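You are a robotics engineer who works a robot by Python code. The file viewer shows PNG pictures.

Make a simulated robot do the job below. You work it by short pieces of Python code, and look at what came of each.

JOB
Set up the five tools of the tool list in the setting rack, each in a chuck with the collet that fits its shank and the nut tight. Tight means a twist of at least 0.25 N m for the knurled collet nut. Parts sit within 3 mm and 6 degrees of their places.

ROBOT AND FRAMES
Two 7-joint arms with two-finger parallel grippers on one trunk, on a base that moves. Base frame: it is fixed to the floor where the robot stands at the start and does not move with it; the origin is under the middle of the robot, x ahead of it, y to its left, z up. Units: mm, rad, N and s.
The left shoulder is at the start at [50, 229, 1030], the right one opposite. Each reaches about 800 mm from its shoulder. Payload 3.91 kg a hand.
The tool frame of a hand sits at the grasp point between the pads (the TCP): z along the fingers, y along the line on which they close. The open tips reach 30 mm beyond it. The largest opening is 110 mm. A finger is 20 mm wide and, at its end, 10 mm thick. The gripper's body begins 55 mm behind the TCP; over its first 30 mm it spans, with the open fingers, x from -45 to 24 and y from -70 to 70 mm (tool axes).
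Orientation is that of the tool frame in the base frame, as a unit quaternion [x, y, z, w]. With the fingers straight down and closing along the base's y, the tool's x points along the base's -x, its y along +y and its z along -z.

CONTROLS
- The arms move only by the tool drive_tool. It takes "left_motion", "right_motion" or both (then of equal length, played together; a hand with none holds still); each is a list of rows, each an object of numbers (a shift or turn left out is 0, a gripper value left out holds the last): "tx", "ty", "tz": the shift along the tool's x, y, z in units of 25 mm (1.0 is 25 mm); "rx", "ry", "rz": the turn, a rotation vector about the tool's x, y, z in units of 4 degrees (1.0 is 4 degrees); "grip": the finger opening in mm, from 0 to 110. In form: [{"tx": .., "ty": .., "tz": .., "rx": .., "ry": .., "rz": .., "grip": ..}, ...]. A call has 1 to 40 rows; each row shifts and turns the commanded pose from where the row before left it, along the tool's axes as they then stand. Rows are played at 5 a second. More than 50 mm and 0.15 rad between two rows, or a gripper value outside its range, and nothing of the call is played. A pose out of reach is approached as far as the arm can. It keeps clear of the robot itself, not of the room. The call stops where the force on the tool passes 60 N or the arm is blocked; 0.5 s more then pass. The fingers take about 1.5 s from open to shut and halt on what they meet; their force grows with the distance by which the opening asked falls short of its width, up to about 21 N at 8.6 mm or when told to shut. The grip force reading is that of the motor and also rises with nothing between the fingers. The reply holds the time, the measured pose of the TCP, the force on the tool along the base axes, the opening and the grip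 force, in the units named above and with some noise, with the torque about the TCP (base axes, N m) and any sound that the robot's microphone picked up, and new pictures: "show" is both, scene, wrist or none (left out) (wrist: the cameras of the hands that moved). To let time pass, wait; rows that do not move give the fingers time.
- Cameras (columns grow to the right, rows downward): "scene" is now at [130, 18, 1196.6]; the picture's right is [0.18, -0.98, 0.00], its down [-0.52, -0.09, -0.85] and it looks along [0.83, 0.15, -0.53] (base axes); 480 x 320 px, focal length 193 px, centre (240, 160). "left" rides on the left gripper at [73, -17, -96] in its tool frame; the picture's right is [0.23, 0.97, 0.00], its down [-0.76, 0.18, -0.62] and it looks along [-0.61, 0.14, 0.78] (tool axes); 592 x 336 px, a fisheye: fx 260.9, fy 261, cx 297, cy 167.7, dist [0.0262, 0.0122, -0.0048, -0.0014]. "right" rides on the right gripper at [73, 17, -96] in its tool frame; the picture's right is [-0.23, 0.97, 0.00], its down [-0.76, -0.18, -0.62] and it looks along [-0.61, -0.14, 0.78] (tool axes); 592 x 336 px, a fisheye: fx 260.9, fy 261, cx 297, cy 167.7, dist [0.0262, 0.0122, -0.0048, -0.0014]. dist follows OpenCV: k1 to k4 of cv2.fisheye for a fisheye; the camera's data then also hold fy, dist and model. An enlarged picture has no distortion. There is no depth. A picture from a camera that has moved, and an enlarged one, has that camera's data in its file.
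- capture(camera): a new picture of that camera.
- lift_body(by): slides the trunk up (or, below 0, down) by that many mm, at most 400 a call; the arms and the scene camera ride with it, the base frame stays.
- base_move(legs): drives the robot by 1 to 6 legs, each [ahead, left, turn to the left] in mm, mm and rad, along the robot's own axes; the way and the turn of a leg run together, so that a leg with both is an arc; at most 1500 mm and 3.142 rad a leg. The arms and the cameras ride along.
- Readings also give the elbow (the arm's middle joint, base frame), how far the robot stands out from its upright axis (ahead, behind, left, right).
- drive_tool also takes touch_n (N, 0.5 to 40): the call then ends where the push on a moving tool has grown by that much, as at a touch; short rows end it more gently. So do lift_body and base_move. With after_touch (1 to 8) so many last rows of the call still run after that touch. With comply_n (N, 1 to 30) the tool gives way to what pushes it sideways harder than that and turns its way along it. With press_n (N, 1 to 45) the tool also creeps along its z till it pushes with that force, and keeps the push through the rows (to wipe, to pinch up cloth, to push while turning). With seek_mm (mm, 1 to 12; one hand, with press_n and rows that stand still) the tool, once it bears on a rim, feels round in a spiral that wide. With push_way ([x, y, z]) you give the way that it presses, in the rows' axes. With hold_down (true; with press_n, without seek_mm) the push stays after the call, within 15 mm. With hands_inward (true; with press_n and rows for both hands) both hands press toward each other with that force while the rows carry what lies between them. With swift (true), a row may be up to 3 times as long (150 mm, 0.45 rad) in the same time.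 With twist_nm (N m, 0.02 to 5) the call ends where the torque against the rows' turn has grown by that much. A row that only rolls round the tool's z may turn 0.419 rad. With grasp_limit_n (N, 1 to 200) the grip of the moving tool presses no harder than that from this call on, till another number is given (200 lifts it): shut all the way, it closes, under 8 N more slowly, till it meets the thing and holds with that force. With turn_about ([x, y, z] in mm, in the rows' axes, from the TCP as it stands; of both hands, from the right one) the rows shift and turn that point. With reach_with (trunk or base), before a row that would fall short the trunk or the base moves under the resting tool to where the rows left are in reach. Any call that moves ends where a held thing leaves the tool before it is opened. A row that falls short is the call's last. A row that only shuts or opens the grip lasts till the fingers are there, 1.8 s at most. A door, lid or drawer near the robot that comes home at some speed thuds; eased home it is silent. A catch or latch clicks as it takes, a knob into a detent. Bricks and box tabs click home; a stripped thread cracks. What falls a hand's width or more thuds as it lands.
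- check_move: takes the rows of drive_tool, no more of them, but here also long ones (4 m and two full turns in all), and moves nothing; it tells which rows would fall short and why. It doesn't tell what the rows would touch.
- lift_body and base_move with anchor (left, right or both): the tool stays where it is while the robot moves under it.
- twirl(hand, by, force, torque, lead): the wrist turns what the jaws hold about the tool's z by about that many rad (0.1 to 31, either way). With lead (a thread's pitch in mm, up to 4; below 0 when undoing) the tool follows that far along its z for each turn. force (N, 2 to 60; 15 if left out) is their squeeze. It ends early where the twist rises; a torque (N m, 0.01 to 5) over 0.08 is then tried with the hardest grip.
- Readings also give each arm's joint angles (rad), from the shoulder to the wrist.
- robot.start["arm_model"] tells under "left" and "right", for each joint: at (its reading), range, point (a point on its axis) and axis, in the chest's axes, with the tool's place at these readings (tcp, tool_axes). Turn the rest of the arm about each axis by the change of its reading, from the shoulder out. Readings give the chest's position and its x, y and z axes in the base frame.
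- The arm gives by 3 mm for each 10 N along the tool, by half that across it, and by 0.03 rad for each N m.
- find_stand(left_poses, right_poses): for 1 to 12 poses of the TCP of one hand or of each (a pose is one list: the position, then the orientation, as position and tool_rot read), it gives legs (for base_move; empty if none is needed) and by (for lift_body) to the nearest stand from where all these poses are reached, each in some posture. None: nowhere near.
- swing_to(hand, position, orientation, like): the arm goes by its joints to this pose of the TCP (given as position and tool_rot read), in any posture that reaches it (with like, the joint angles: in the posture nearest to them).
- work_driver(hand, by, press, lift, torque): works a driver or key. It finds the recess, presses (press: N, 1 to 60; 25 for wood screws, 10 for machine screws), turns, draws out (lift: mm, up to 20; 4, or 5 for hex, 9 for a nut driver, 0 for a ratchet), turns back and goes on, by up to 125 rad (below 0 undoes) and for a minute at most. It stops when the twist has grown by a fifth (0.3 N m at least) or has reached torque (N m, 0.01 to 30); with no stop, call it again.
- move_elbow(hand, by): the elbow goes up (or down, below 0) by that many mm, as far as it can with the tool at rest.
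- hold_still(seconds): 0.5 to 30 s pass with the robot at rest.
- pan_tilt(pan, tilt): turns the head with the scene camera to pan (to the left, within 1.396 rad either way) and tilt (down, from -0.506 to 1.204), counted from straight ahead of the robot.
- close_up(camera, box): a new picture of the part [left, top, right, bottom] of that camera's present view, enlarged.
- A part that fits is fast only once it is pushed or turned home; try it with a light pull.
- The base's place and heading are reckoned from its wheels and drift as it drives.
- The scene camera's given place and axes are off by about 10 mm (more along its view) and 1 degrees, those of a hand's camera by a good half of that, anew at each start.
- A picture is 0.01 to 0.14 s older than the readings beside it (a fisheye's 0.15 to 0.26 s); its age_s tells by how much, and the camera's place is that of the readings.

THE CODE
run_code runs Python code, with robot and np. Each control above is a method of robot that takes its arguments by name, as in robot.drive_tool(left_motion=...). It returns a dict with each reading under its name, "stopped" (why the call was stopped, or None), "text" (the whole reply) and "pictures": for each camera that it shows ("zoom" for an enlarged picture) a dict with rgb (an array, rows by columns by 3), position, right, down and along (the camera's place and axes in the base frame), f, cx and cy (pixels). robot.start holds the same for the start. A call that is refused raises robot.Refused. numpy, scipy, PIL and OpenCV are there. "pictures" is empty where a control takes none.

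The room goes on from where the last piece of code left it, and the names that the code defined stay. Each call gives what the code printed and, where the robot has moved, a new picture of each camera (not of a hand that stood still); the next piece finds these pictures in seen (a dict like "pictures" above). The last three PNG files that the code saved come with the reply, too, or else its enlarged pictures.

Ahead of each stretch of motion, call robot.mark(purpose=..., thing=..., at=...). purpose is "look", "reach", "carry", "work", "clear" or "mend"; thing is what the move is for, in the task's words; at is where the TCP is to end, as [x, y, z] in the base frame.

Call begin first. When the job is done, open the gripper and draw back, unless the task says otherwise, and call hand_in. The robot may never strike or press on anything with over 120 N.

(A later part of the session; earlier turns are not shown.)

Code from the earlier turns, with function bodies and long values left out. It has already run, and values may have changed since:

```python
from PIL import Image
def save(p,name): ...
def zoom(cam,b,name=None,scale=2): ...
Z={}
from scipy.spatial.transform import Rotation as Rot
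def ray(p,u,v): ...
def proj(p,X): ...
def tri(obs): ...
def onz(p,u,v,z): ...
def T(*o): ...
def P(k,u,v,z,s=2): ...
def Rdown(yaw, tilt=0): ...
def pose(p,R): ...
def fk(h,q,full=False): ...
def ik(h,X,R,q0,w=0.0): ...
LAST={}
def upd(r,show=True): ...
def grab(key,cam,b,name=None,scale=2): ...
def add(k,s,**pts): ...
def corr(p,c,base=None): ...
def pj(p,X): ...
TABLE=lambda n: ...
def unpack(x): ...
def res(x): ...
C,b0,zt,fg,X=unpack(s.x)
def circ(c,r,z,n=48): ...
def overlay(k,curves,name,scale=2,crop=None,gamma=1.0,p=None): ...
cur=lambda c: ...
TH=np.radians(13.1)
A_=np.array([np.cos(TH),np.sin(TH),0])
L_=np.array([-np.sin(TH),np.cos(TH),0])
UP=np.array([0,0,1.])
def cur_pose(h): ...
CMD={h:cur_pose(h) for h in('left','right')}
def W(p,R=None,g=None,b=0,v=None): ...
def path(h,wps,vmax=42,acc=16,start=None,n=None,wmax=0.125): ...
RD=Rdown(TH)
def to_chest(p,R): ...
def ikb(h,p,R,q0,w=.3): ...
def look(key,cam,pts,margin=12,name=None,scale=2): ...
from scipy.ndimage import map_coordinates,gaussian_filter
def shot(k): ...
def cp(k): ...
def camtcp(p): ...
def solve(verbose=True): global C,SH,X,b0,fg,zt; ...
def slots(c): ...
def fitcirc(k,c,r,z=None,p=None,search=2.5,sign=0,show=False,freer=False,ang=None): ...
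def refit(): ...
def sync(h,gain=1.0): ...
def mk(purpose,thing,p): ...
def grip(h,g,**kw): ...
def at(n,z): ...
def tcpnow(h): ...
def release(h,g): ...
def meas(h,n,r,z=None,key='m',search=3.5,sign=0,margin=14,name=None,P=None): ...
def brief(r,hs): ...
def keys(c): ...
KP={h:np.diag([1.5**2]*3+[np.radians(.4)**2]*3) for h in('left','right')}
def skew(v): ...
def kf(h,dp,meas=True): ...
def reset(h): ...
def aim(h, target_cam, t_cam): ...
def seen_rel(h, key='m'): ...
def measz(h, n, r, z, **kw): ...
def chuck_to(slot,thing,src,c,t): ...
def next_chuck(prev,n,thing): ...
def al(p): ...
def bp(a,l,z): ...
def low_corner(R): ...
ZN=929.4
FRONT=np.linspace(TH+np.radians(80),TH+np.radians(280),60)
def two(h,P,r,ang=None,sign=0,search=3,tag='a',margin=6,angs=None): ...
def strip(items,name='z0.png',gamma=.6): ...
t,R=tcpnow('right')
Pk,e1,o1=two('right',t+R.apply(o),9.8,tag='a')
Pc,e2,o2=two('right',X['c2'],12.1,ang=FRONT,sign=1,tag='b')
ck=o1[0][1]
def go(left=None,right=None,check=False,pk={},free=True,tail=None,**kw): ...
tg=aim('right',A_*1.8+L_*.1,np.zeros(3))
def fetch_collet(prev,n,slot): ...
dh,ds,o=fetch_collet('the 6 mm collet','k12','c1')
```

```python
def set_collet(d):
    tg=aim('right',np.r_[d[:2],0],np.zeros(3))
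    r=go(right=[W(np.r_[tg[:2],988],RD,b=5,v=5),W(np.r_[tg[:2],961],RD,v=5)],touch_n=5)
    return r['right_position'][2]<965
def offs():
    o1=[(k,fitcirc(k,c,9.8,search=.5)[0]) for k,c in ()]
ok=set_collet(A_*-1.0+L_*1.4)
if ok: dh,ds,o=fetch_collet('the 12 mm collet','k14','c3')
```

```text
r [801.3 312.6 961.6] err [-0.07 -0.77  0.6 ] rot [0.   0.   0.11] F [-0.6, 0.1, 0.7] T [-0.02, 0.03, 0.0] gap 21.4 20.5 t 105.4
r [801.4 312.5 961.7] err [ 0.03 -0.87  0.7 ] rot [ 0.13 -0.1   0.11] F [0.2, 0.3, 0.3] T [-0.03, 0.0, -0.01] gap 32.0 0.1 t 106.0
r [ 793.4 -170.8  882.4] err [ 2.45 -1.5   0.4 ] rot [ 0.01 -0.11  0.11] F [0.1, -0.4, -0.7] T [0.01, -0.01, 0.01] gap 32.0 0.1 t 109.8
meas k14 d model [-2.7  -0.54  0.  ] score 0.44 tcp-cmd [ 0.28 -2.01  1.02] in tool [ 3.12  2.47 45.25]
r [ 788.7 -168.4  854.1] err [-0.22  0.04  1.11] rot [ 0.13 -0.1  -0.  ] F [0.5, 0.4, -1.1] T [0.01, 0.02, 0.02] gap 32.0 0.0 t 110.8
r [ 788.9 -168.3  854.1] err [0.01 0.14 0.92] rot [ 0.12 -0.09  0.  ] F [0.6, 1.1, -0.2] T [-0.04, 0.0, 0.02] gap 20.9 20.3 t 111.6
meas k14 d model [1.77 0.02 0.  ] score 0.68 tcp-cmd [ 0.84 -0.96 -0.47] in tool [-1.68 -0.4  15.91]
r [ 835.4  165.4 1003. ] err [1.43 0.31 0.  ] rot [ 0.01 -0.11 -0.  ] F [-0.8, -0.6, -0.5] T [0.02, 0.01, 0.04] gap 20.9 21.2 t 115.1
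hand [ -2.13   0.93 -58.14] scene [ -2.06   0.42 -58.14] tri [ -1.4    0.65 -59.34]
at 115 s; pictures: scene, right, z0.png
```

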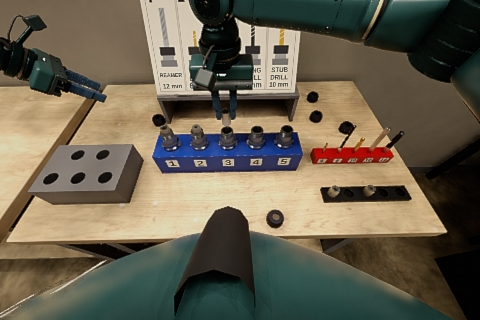

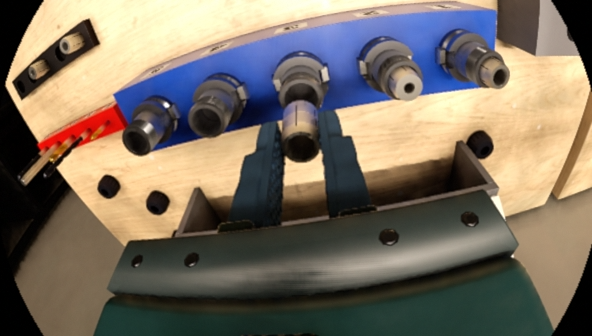

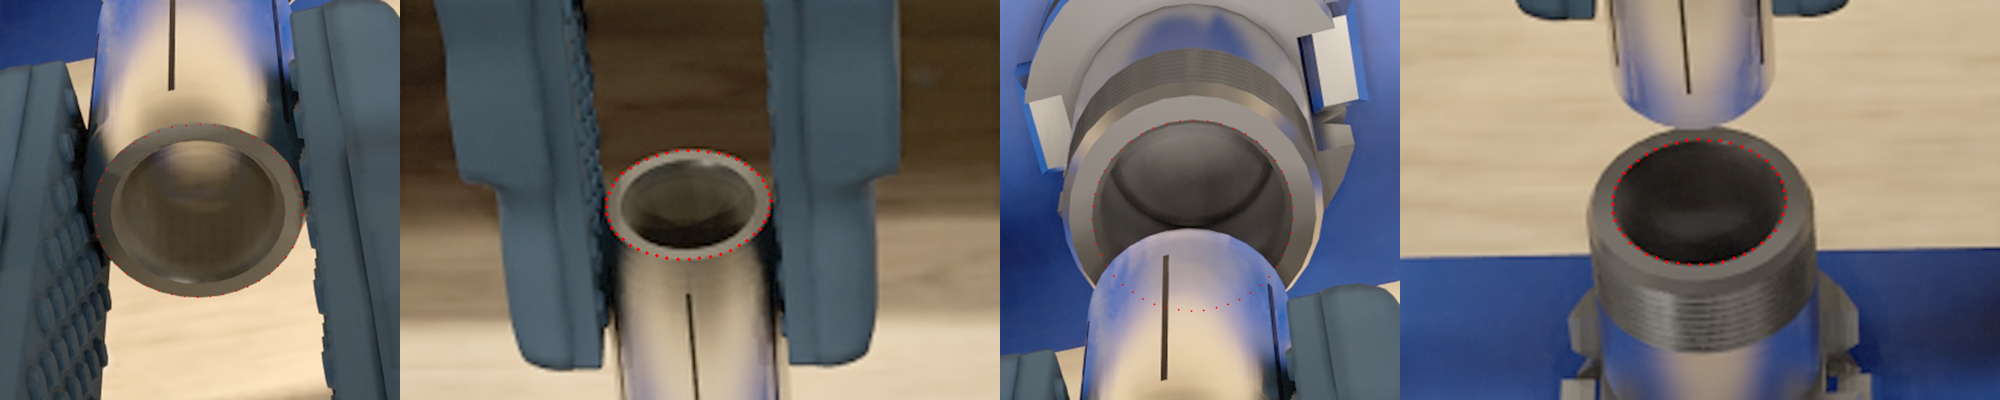

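```python
ok=set_collet(A_*-1.7+L_*.7)
if ok:
    dh,ds,o=fetch_collet('the 14 mm collet','k8','c4')
    if np.linalg.norm((dh-ds)[:2])<2.5 and np.linalg.norm(dh[:2])<5:
        ok=set_collet(.65*dh+.35*ds+A_*.5)
        if ok: dh,ds,o=fetch_collet('the 8 mm collet','k10','c5')
```

```text
r [833.  165.3 962.3] err [-0.03 -0.26  1.3 ] rot [ 0.01 -0.11  0.11] F [-0.3, -0.2, 1.9] T [-0.05, 0.03, 0.02] gap 20.9 21.3 t 117.2
r [831.8 165.  961.3] err [-1.23 -0.56  0.3 ] rot [ 0.01 -0.11  0.11] F [0.0, 0.0, 3.3] T [-0.04, 0.0, 0.01] gap 31.9 0.0 t 117.8
r [ 803.8 -212.9  882.2] err [2.59 0.21 0.2 ] rot [0.   0.   0.11] F [-0.1, 0.6, 0.4] T [-0.01, -0.01, 0.03] gap 32.1 0.0 t 120.9
meas k8 d model [-2.54  0.96  0.  ] score 0.43 tcp-cmd [ 2.75 -0.45  0.05] in tool [ 5.55  2.68 44.62]
r [ 795.  -212.7  854.1] err [-1.93 -1.09  0.62] rot [ 0.01 -0.11 -0.  ] F [-0.4, -0.4, 0.5] T [0.0, -0.03, -0.01] gap 32.1 0.0 t 122.0
r [ 795.  -212.9  854.1] err [-1.59 -1.12  0.5 ] rot [ 0.02 -0.11  0.13] F [0.3, -0.1, -0.6] T [-0.01, 0.01, 0.01] gap 21.6 20.6 t 122.5
meas k8 d model [-3.01  0.24  0.  ] score 0.3 tcp-cmd [-0.71 -1.03  1.07] in tool [ 2.92  0.9  16.88]
r [ 856.7   91.5 1003.4] err [ 0.75 -0.07  0.4 ] rot [ 0.01 -0.11  0.11] F [0.5, 0.1, -0.7] T [-0.05, -0.03, -0.01] gap 21.5 21.2 t 126.0
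hand [  2.07  -0.45 -57.23] scene [  1.06   1.84 -57.23] tri [  2.83   0.5  -59.04]
at 126 s; pictures: scene, right, z0.png
```

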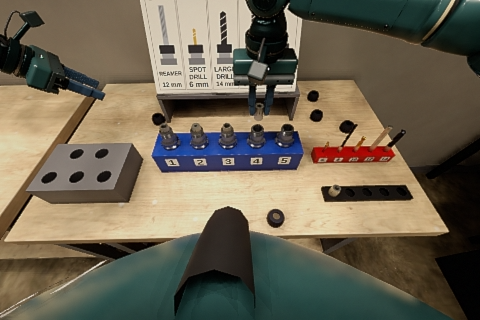

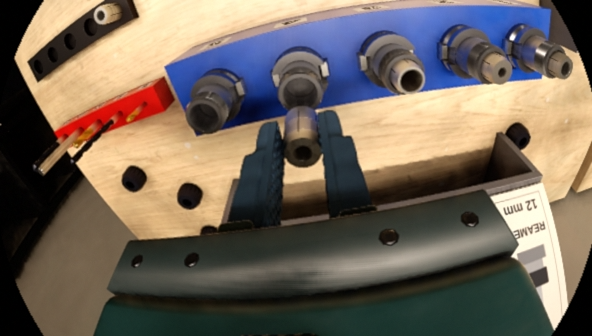

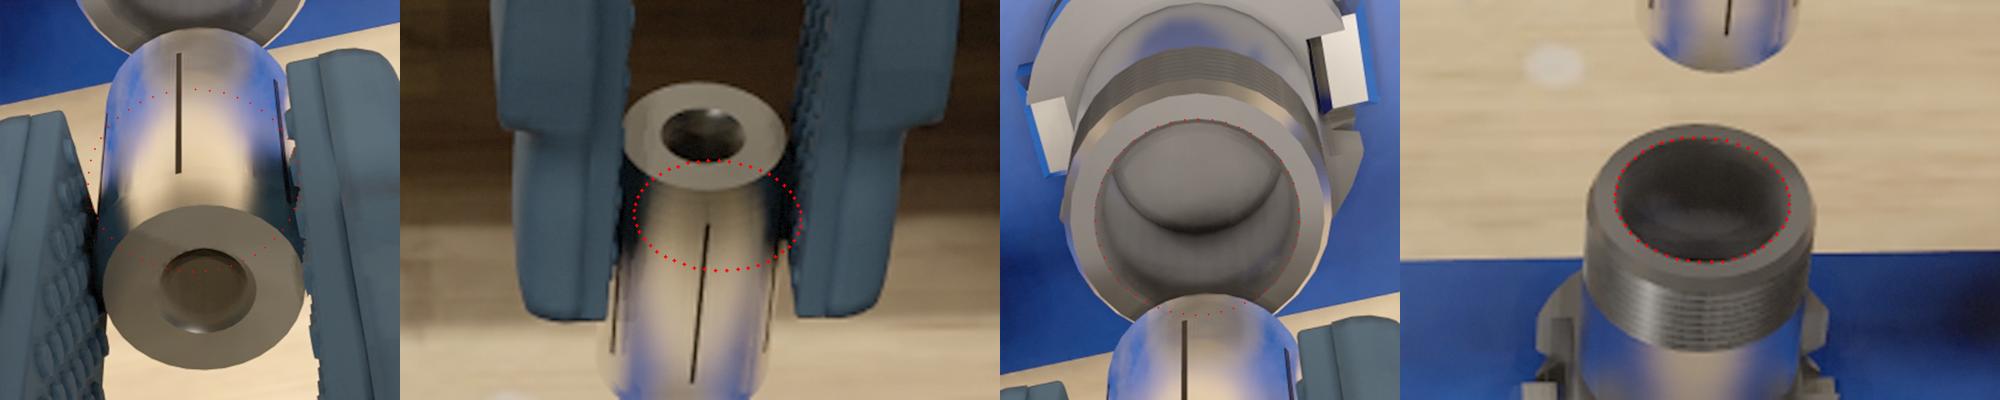

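```python
def fitcirc(k,c,r,z=None,p=None,search=2.5,sign=0,freer=False,ang=None,more=()):
    p=p or cp(k);g0=np.log(Z[k]['rgb'].astype(float).mean(2)+8);z=c[2] if z is None else z
    T_=np.linspace(0,2*np.pi,72,endpoint=False) if ang is None else ang
    px=np.linalg.norm(np.array(c)-p['position'])/p['f']
    Bm=np.array([p['right'],p['down'],p['along']])
    def samp(g,xy,r,dz):
        Q=np.stack([xy[:,0,None]+r*np.cos(T_),xy[:,1,None]+r*np.sin(T_),np.full((len(xy),len(T_)),z+dz)],-1)
        d=(Q-p['position'])@Bm.T
        return map_coordinates(g,[p['cy']+p['f']*d[...,1]/d[...,2]-.5,p['cx']+p['f']*d[...,0]/d[...,2]-.5],order=1,mode='nearest')
    def score(g,xy,r,w):
        s=0
        for rr,dz,sg in [(r,0,sign)]+list(more):
            a,b,c_,d_=[samp(g,xy,rr+m*w,dz) for m in(-3,-1,1,3)]
            d=(c_-b);d=(np.abs(d) if sg==0 else d*sg)-.35*(np.abs(b-a)+np.abs(d_-c_))
            s=s+np.mean(np.sign(d)*np.sqrt(np.abs(d)),1)
        return s/(1+len(more))
    best=np.array(c[:2],float);rb=r
    for rng,st,w in((search,.15,max(.22,px)),(.4,.05,max(.12,px))):
        g=gaussian_filter(g0,max(.8,.6*w/px));o=np.arange(-rng,rng+1e-6,st);xy=best+np.stack(np.meshgrid(o,o),-1).reshape(-1,2)
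        rs=[rb] if not freer else rb+np.linspace(-1,1,9)*(.6 if st>.1 else .15)
        S_=[score(g,xy,q,w) for q in rs];i,j=np.unravel_index(np.argmax(S_),(len(rs),len(xy)));best,rb,sb=xy[j],rs[i],S_[i][j]
    return np.r_[best,z],float(rb),float(sb)
t,R=tcpnow('right');t[2]=(t[2]+cur_pose('right')[0][2])/2
Pk,e1,o1=two('right',t+R.apply([-5,0,16]),9.8,tag='a',search=5)
Pc,e2,o2=two('right',X['c4'],12.1,ang=FRONT,sign=1,tag='b')
dh,ds=o2[0][1]-o1[0][1],o2[1][1]-o1[1][1];print('hand',al(dh),'scene',al(ds),'tri',al(Pc-Pk),R.inv().apply(o1[0][1]-t),[s for _,_,s in o1+o2])
strip([(k,[circ(c,9.8,c[2]),circ(c,10.7,c[2]-36)]) for k,c,s in o1]+[(k,[circ(c,12.1,c[2])]) for k,c,s in o2])
look('rg','right',[t+R.apply([x,y,z]) for x in(-22,16) for y in(-20,20) for z in (16,80)],3)
ck=o1[0][1];overlay('rg',[circ(ck,9.8,ck[2]),circ(ck,10.5,ck[2]-36)],'z1.png',1.5)
```

```text
hand [ -9.4    1.01 -58.14] scene [-12.18   1.2  -58.14] tri [ -6.42   0.41 -63.12] [-5.56 -0.23 16.  ] [0.7298601487629407, 0.46977980470992736, 0.6062591641248717, 0.42602725712811423]
at 126 s; pictures: z0.png, z1.png
```

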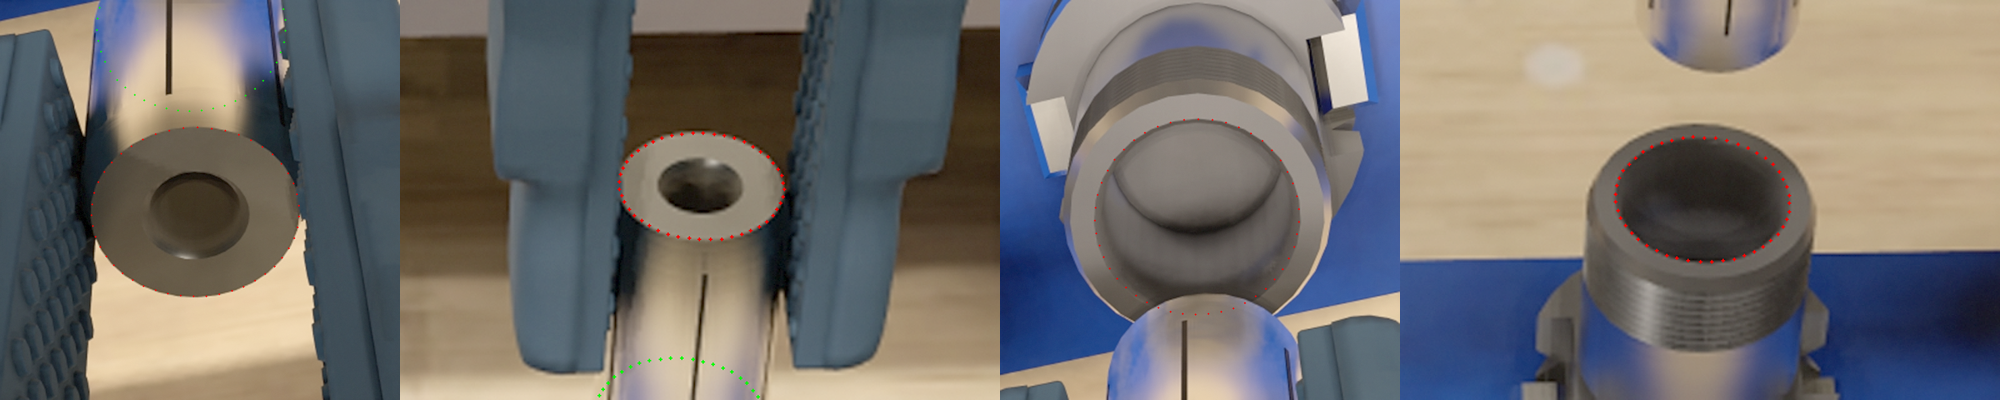

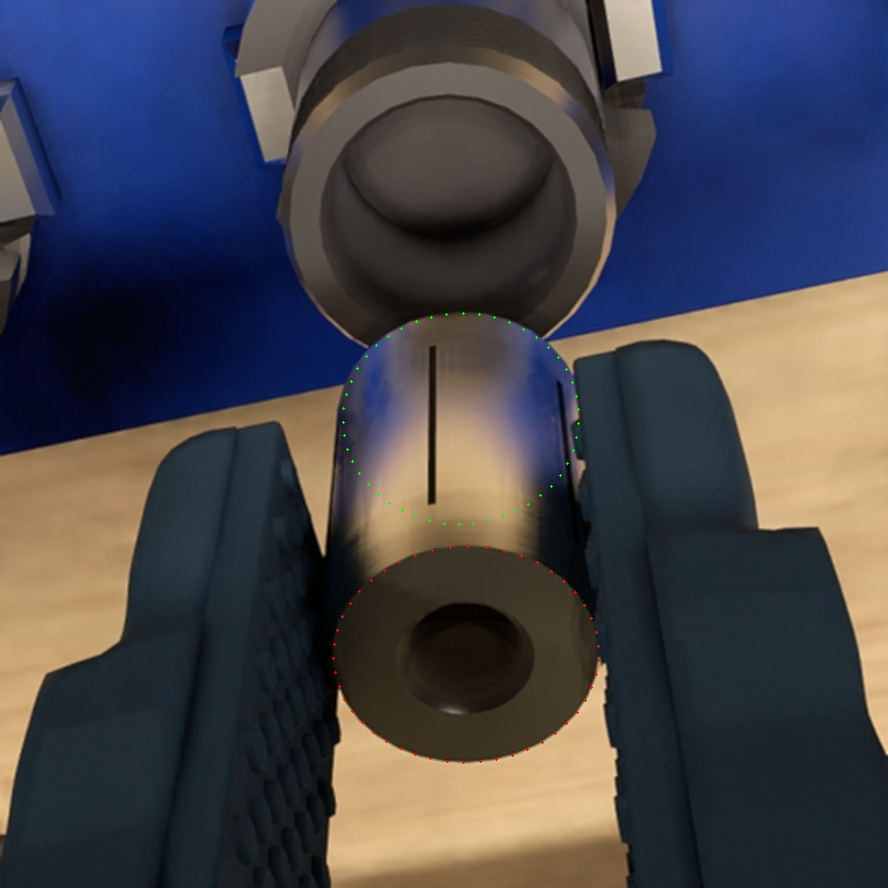

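```python
def rackedges():
    f0,f1,b0_,b1=[X[n] for n in('rFLT','rFRT','rBLT','rBRT')]
    return [(f0,f1),(b0_,b1),(f0,b0_),(f1,b1),(X['rFLB'],X['rFRB'])]
def localize(h,key='loc',show=None,verbose=True):
    # camera shift (and small turn) that lays the rack's top edges and the chuck flanges on the picture
    pc=robot.capture(camera=h)['pictures'][h];pc['cam']=h;Z[key]=pc;p=corr(pc,C[h])
    return pc
pts=[X['c5'],X['c4'],X['c3']]
look('loc','right',[X['c5']-L_*22,X['c3']+L_*22,X['c4']+A_*22,X['c4']-A_*25-UP*30],6)
look('locs','scene',[X['c5']-L_*22,X['c3']+L_*22,X['c4']+A_*22,X['c4']-A_*25-UP*30],3)
for k in('loc','locs'):
    cs=[fitcirc(k,X[n],12.1,search=3,sign=1,ang=FRONT if n=='c4' and k=='loc' else None) for n in('c5','c4')]
    print(k,[(al(c[0]),round(c[2],2)) for c in cs],np.linalg.norm(cs[0][0]-cs[1][0]))
    overlay(k,[circ(c[0],12.1,ZN) for c in cs],k+'.png',1.5,gamma=.6)
print(cur_pose('right')[0],tcpnow('right')[0],LAST['chest position'],Z['locs']['position'],Z['s_rack']['position'])
```

```text
loc [(array([ 853.05, -179.19,  929.4 ]), 0.21), (array([ 852.48, -104.14,  929.4 ]), 0.61)] 75.05095863569511
locs [(array([ 851.62, -178.91,  929.4 ]), 0.52), (array([ 851.25, -104.11,  929.4 ]), 0.67)] 74.79826837900322
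[ 856.7   91.5 1003.4] [ 857.76   91.77 1003.64] [388.1, 41.4, 1150.2] [ 496.6   63.6 1281.2] [ 496.8   63.9 1280.1]
at 126 s; pictures: loc.png, locs.png
```

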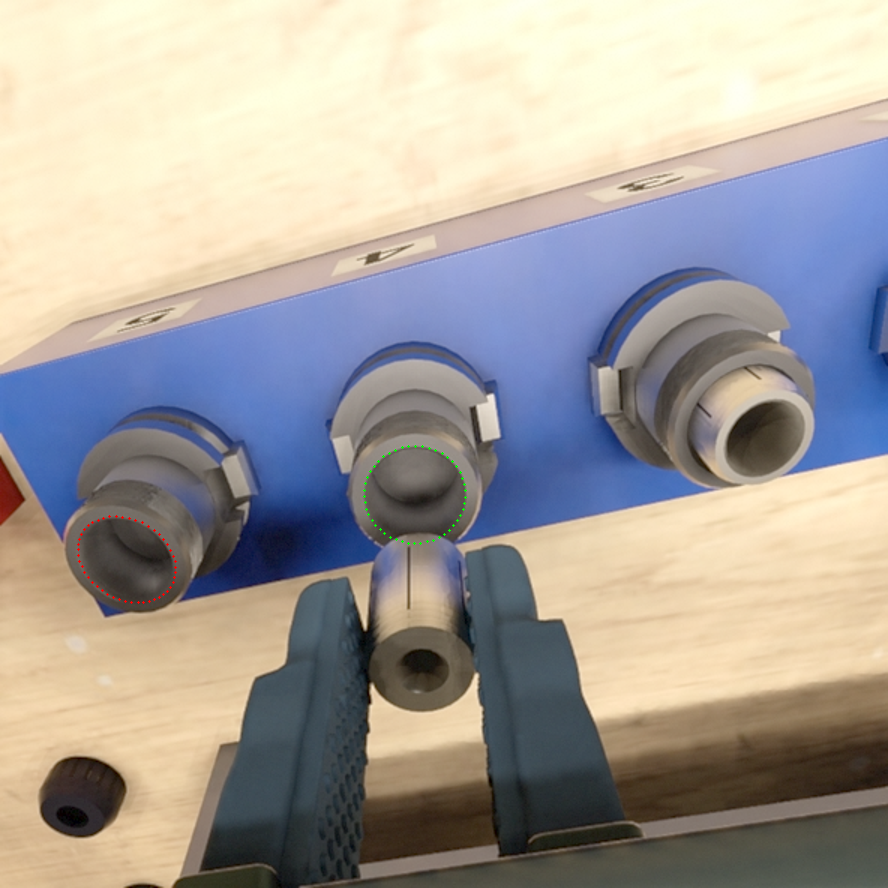

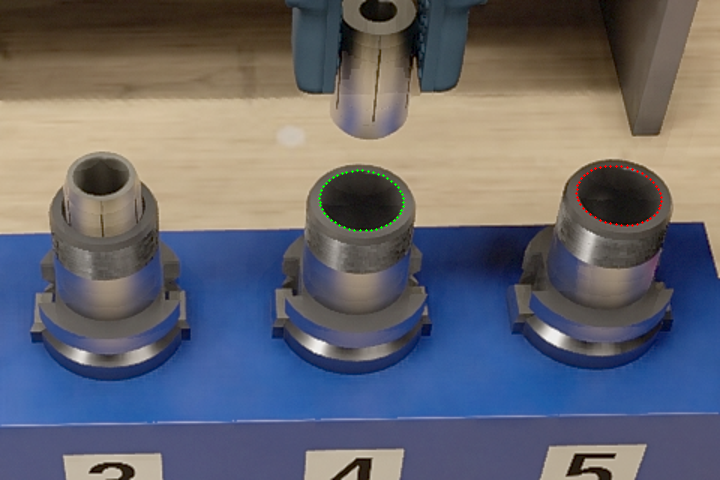

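```python
tg=aim('right',A_*-8.7+L_*1.0,np.zeros(3))
go(right=[W(np.r_[tg[:2],986],RD,v=10)])
t,R=tcpnow('right');t[2]=(t[2]+cur_pose('right')[0][2])/2
Pk,e1,o1=two('right',t+R.apply([-5.5,0,16]),9.8,tag='a',search=4)
Pc,e2,o2=two('right',X['c4'],12.1,ang=FRONT[8:-8],sign=1,tag='b',angs=FRONT)
dh,ds=o2[0][1]-o1[0][1],o2[1][1]-o1[1][1];print('hand',al(dh),'scene',al(ds),'tri',al(Pc-Pk),R.inv().apply(o1[0][1]-t),[s for _,_,s in o1+o2])
strip([(k,[circ(c,9.8,c[2])]) for k,c,s in o1]+[(k,[circ(c,12.1,c[2])]) for k,c,s in o2])
```

```text
r [847.9  90.4 986.3] err [ 0.22 -0.13  0.3 ] rot [ 0.01 -0.11  0.11] F [0.8, 0.4, -1.4] T [-0.01, -0.02, -0.03] gap 21.5 21.4 t 127.0
hand [ -3.51   1.71 -41.04] scene [ -1.33   1.4  -41.04] tri [ -5.08   1.95 -36.93] [-5.54 -0.27 16.  ] [0.7527622976259332, 0.346361137680521, 0.5921853956289043, 0.6580237750372807]
at 127 s; pictures: scene, right, z0.png
```

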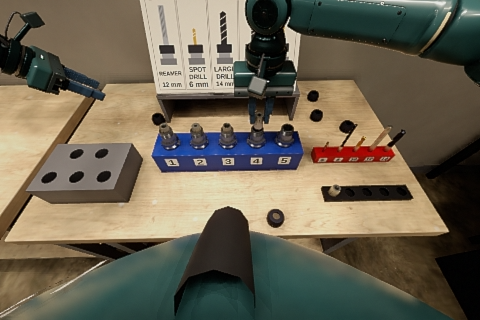

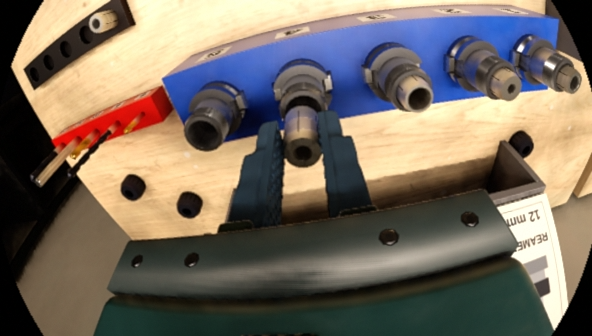

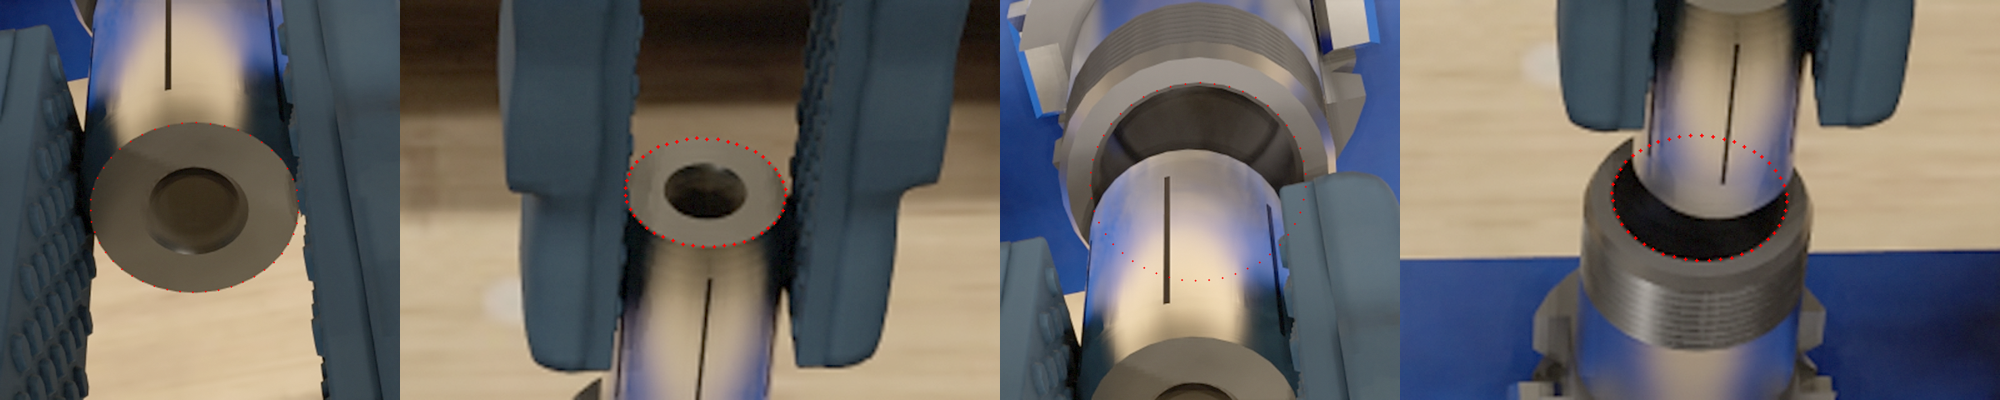

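```python
def rest(s=.5,hs=()):
    r=upd(robot.hold_still(seconds=s),False);brief(r,hs);return r
rest(.5,['right'])
t,R=tcpnow('right');print(t);t[2]=(t[2]+cur_pose('right')[0][2])/2
Pk,e1,o1=two('right',t+R.apply([-5.5,0,16]),9.8,tag='a',search=4)
Pc,e2,o2=two('right',X['c4'],12.1,ang=FRONT[8:-8],sign=1,tag='b',angs=FRONT)
dh,ds=o2[0][1]-o1[0][1],o2[1][1]-o1[1][1];print('hand',al(dh),'scene',al(ds),'tri',al(Pc-Pk),R.inv().apply(o1[0][1]-t),[s for _,_,s in o1+o2])
print([al(c) for _,c,_ in o1+o2])
```

```text
r [848.   90.4 986.4] err [ 0.31 -0.11  0.34] rot [-0.    0.01  0.11] F [-0.1, 0.3, -0.5] T [0.03, -0.01, 0.01] gap 21.5 21.2 t 127.5
[848.09  90.01 986.71]
hand [ -0.32   1.59 -41.16] scene [  0.03   1.31 -41.16] tri [ -1.05   1.6  -40.2 ] [-5.54 -0.27 16.  ] [0.7564960110017138, 0.35516185267499434, 0.6535069339010428, 0.6365531715252467]
[array([ 851.98, -104.83,  970.56]), array([ 851.53, -105.23,  970.56]), array([ 851.66, -103.23,  929.4 ]), array([ 851.55, -103.93,  929.4 ])]
at 127 s; pictures: scene, 323_zoom.png, 325_zoom.png, 327_zoom.png
```

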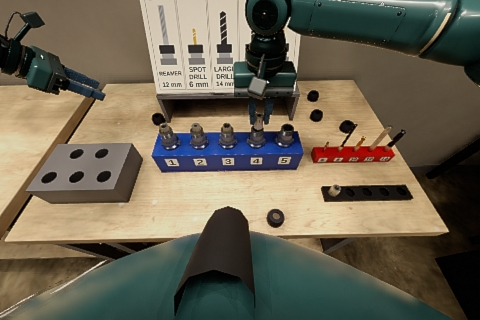

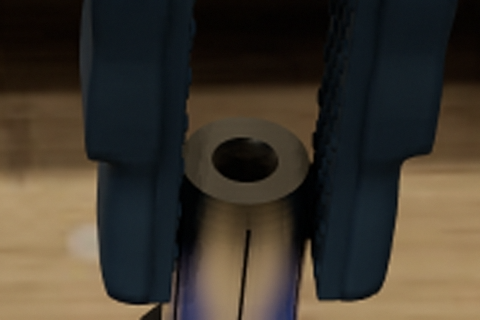

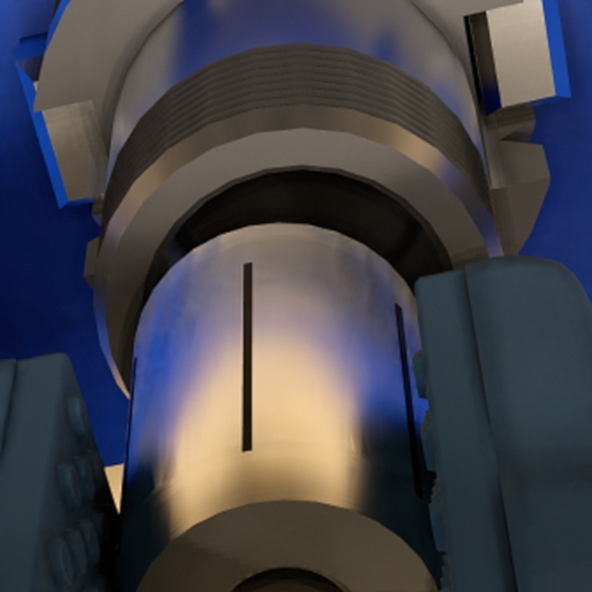

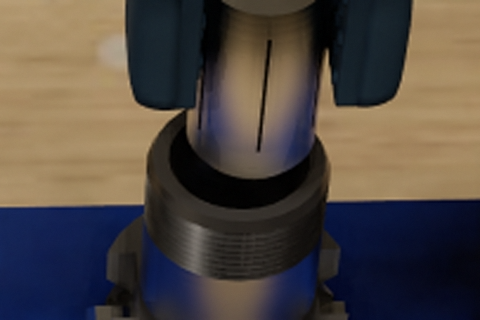

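```python
STILL=[dict(tx=0.0),dict(tx=0.0)]
tg=aim('right',A_*-.2+L_*1.45,np.zeros(3))
r=go(right=[W(np.r_[tg[:2],983],RD,b=2,v=4),W(np.r_[tg[:2],961.5],RD,v=5)],touch_n=5)
def fetch_collet(prev,n,slot):
    thing=f'the {n[1:]} mm collet';p0=CMD['right'][0]
    mk('clear',prev,p0+UP*35);release('right',32)
    mk('reach',thing,at(n,853.5))
    go(right=[W(p0+UP*40,RD,b=20,g=32),W(at(n,990),RD,b=80),W(at(n,882),RD)],tail=STILL)
    c,t=measz('right',n,9.8,837.5,search=4);assert np.linalg.norm((c-X[n])[:2])<2.5
    go(right=[W(aim('right',c+UP*16,t),RD,v=14)])
    r=grip('right',0);assert 19<r['right_finger_gap']<23
    t,R=tcpnow('right');c,t=measz('right',n,9.8,837.5,P=t,search=4);o=R.inv().apply(c-t)
    p0=CMD['right'][0];tg=at(slot,992)-RD.apply([o[0],o[1],0])
    mk('carry',thing,np.r_[tg[:2],961])
    go(right=[W(p0+UP*25,RD,v=16,b=1),W(p0+UP*165,RD,b=100),W(np.r_[tg[:2],1018],RD,b=18),W(tg,RD)],tail=STILL)
    t,R=tcpnow('right');t[2]=(t[2]+cur_pose('right')[0][2])/2
    Pk,e1,o1=two('right',t+R.apply(o),9.8,tag='a')
    Pc,e2,o2=two('right',X[slot],12.1,ang=FRONT[6:-6],sign=1,tag='b',angs=FRONT)
    dh,ds=o2[0][1]-o1[0][1],o2[1][1]-o1[1][1];print('hand',al(dh),'scene',al(ds),'tri',al(Pc-Pk))
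    strip([(k,[circ(c,9.8,c[2])]) for k,c,s in o1]+[(k,[circ(c,12.1,c[2])]) for k,c,s in o2])
    return dh,ds,o
if r['right_position'][2]<965: dh,ds,o=fetch_collet('the 8 mm collet','k10','c5')
```

```text
r [848.2  91.1 962.8] err [ 0.88 -0.72  1.3 ] rot [ 0.01 -0.11  0.11] F [0.0, 0.0, -0.4] T [-0.03, 0.0, 0.0] gap 21.5 20.9 t 129.1
r [848.2  91.2 962.8] err [ 0.88 -0.62  1.3 ] rot [ 0.01 -0.11  0.11] F [-0.5, 0.0, 0.1] T [-0.03, -0.03, 0.02] gap 32.4 0.1 t 129.6
r [ 779.8 -126.1  881.4] err [-0.85 -0.77 -0.6 ] rot [ 0.01 -0.11  0.11] F [-0.8, 0.3, 0.0] T [0.0, -0.04, 0.0] gap 32.4 0.1 t 132.3
meas k10 d model [-1.15 -0.85  0.  ] score 0.78 tcp-cmd [-1.51 -2.05 -1.37] in tool [-0.69  1.2  43.46]
r [ 779.4 -125.1  854.9] err [-1.24 -0.64  0.72] rot [ 0.  0. -0.] F [-0.5, 0.2, 0.1] T [-0.05, -0.02, 0.02] gap 32.4 0.0 t 133.3
r [ 779.4 -125.   854.8] err [-1.04 -0.44  0.49] rot [ 0.01 -0.01  0.  ] F [0.0, 0.1, -0.2] T [0.02, 0.0, 0.01] gap 21.4 21.6 t 133.8
meas k10 d model [ 1.   -0.25  0.  ] score 0.66 tcp-cmd [ 0.3  -1.19 -0.18] in tool [-0.87 -0.45 16.97]
r [869.1  17.8 992.7] err [ 0.09 -1.3   0.7 ] rot [ 0.  0. -0.] F [0.3, 0.8, -0.8] T [-0.06, -0.02, 0.02] gap 21.3 21.1 t 136.5
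hand [  0.49   1.84 -45.89] scene [ -0.26   2.16 -45.89] tri [  0.99   1.73 -46.95]
at 137 s; pictures: scene, right, z0.png
```

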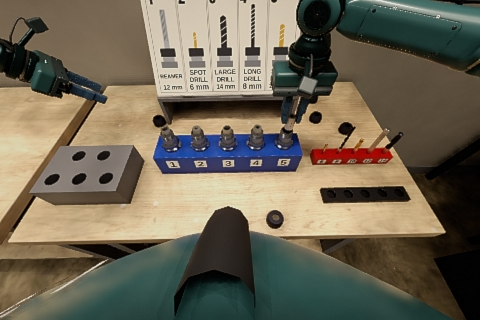

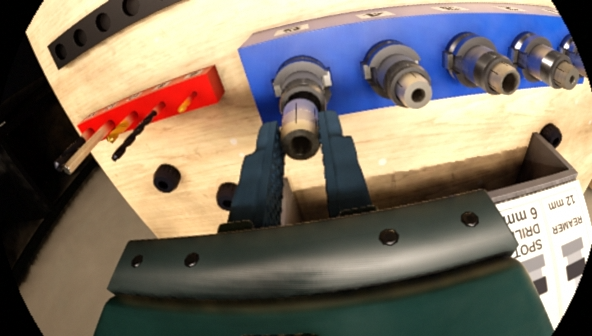

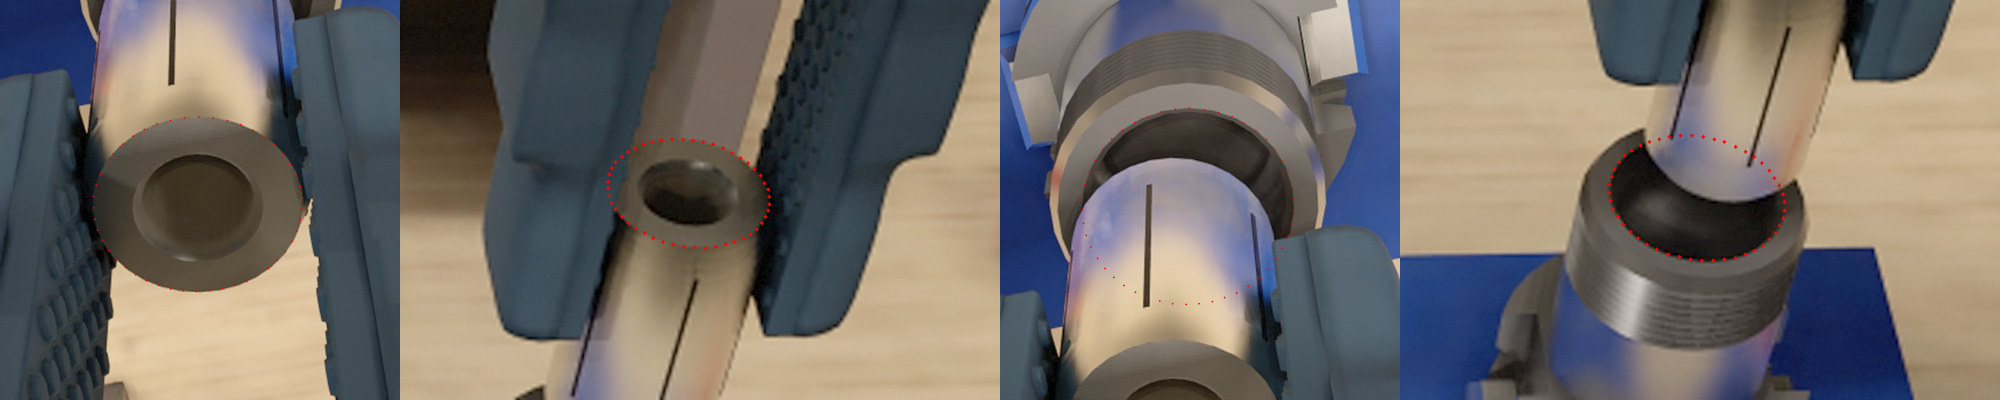

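```python
tg=aim('right',A_*.5+L_*1.85,np.zeros(3))
r=go(right=[W(np.r_[tg[:2],986],RD,b=3,v=4),W(np.r_[tg[:2],962],RD,v=5)],touch_n=5)
assert r['right_position'][2]<966
RY=Rdown(TH+np.pi/2)
p0=CMD['right'][0]
mk('clear','the 10 mm collet',p0+UP*35);release('right',32)
pg=at('t10',889.1+4)
mk('reach','the 10 mm stub drill',pg)
go(right=[W(p0+UP*40,RD,b=20,g=24),W(at('t10',1000),RY,b=30),W(at('t10',935),RY)],tail=STILL)
look('rg','right',[X['t10']+UP*20,X['t10']-UP*65+A_*20,X['t10']-A_*20],10)
overlay('rg',[[X['t10']-UP*z for z in range(0,62,3)],circ(X['t10'],5,X['t10'][2]-3)],'z0.png',1.3,gamma=.7)
look('sh','scene',[X['c5']+UP*25,X['h5'],X['h1']+L_*30],10,'z1.png',2)
t,R=camtcp(Z['rg']);print(R.inv().apply(X['t10']-t))
```

```text
r [870.2  20.1 962.4] err [ 1.07 -0.17  0.4 ] rot [ 0.  0. -0.] F [0.5, 0.1, 0.3] T [0.02, -0.02, -0.05] gap 21.3 21.5 t 138.3
r [870.   20.2 962.5] err [ 0.87 -0.07  0.5 ] rot [ 0.01 -0.11 -0.  ] F [0.3, 0.5, 0.5] T [-0.01, -0.01, 0.0] gap 32.1 0.1 t 138.9
r [ 917.7 -184.7  935.4] err [-0.07  0.74  0.4 ] rot [ 0.32  0.04 -0.19] F [-0.8, 0.3, 0.5] T [0.01, 0.02, 0.01] gap 24.1 0.0 t 143.0
[ 0.31  0.14 45.46]
at 143 s; pictures: scene, right, z0.png, z1.png
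```

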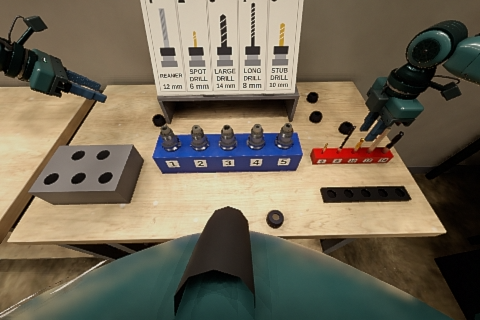

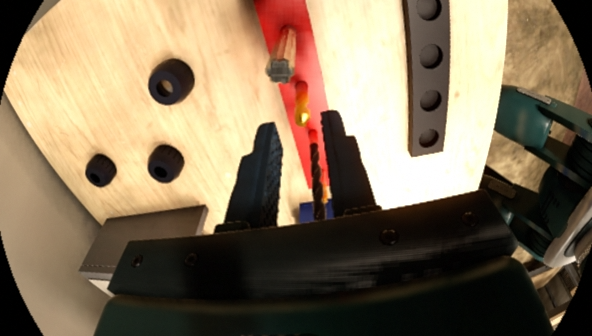

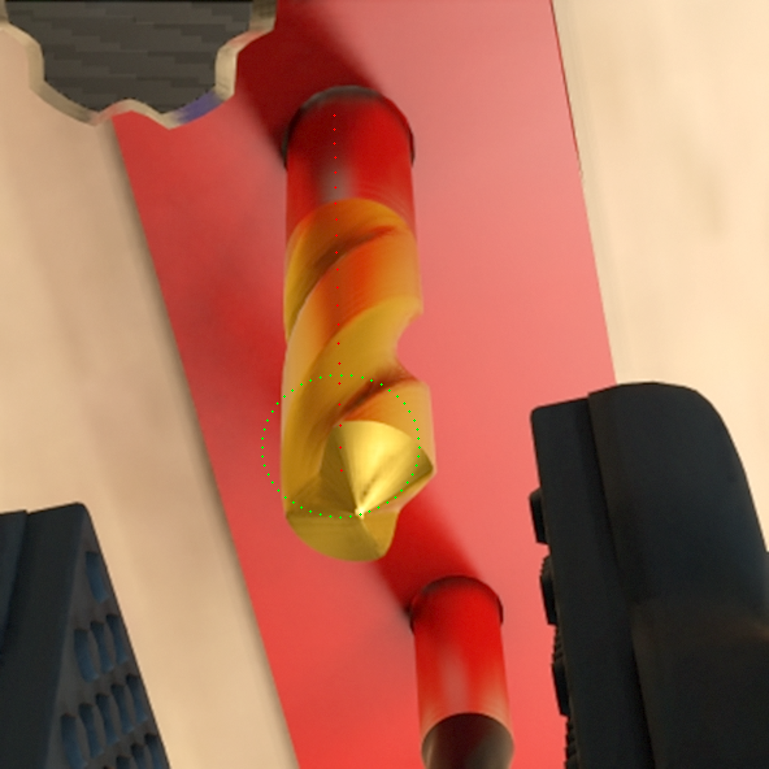

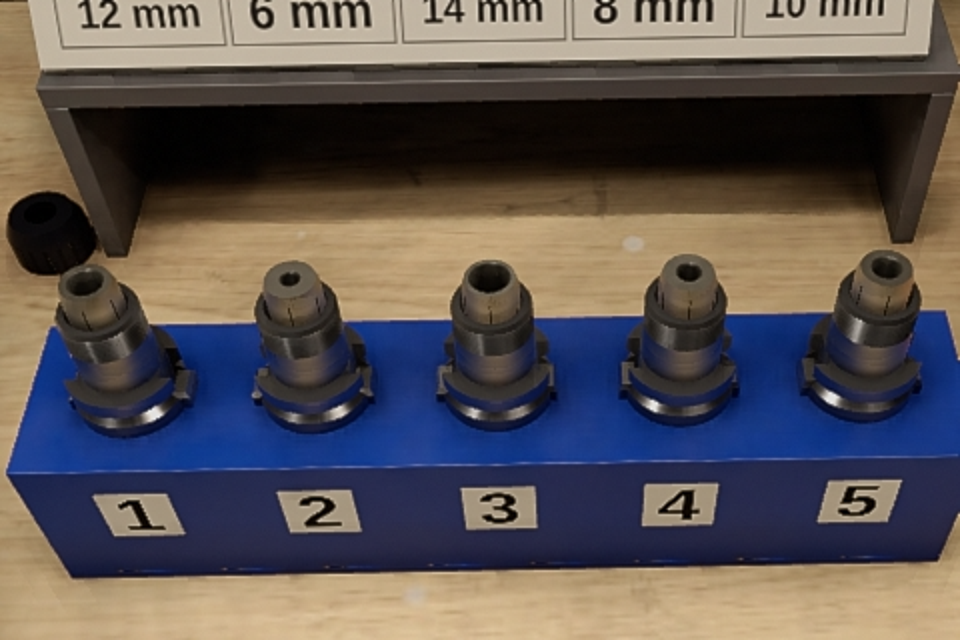

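```python
p=aim('right',X['t10']+R.apply([-2,1.0,0])+UP*4,t)
go(right=[W(p,RY,v=14)])
r=grip('right',0);assert 6<r['right_finger_gap']<12
look('rg','right',[X['t10']+UP*20,X['t10']-UP*65+A_*20,X['t10']-A_*20],10,'z0.png',1)
ZK=941.6
for i in range(1,6): X[f'q{i}']=np.r_[X[f'h{i}'][:2],ZK]
p0=CMD['right'][0]
# tool length is at most 91.5: its foot then hangs 95.5 under the TCP
mk('carry','the 10 mm stub drill',at('q5',1000))
go(right=[W(p0+UP*40,RY,v=16,b=1),W(p0+UP*175,RY,b=45),W(at('q5',1068),RY,b=18),W(at('q5',1044),RY)],tail=STILL)
look('th','right',[X['q5']+UP*30,X['q5']+A_*14,X['q5']-A_*14,X['q5']-L_*14],6,'z1.png',1.0 and 2)
look('ts','scene',[X['q5']+UP*75,X['q5']+L_*20,X['q5']-L_*20-A_*16],3,'z2.png',2);
```

```text
r [ 916.4 -183.9  894. ] err [ 0.33 -0.61  0.24] rot [ 0.16  0.02 -0.19] F [0.3, -0.3, -0.8] T [0.01, 0.0, -0.01] gap 24.1 0.0 t 144.3
r [ 916.1 -183.5  893.8] err [ 0.01 -0.11  0.02] rot [-0.08 -0.09 -0.01] F [-0.5, -0.9, -0.2] T [-0.05, 0.02, 0.04] gap 9.3 21.4 t 144.9
r [ 871.9   19.1 1043. ] err [ 1.94  0.23 -1.  ] rot [-0.   -0.   -0.03] F [-0.3, -0.2, -1.1] T [0.01, 0.01, 0.02] gap 9.3 21.2 t 148.0
at 148 s; pictures: scene, right, z0.png, z1.png, z2.png
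```

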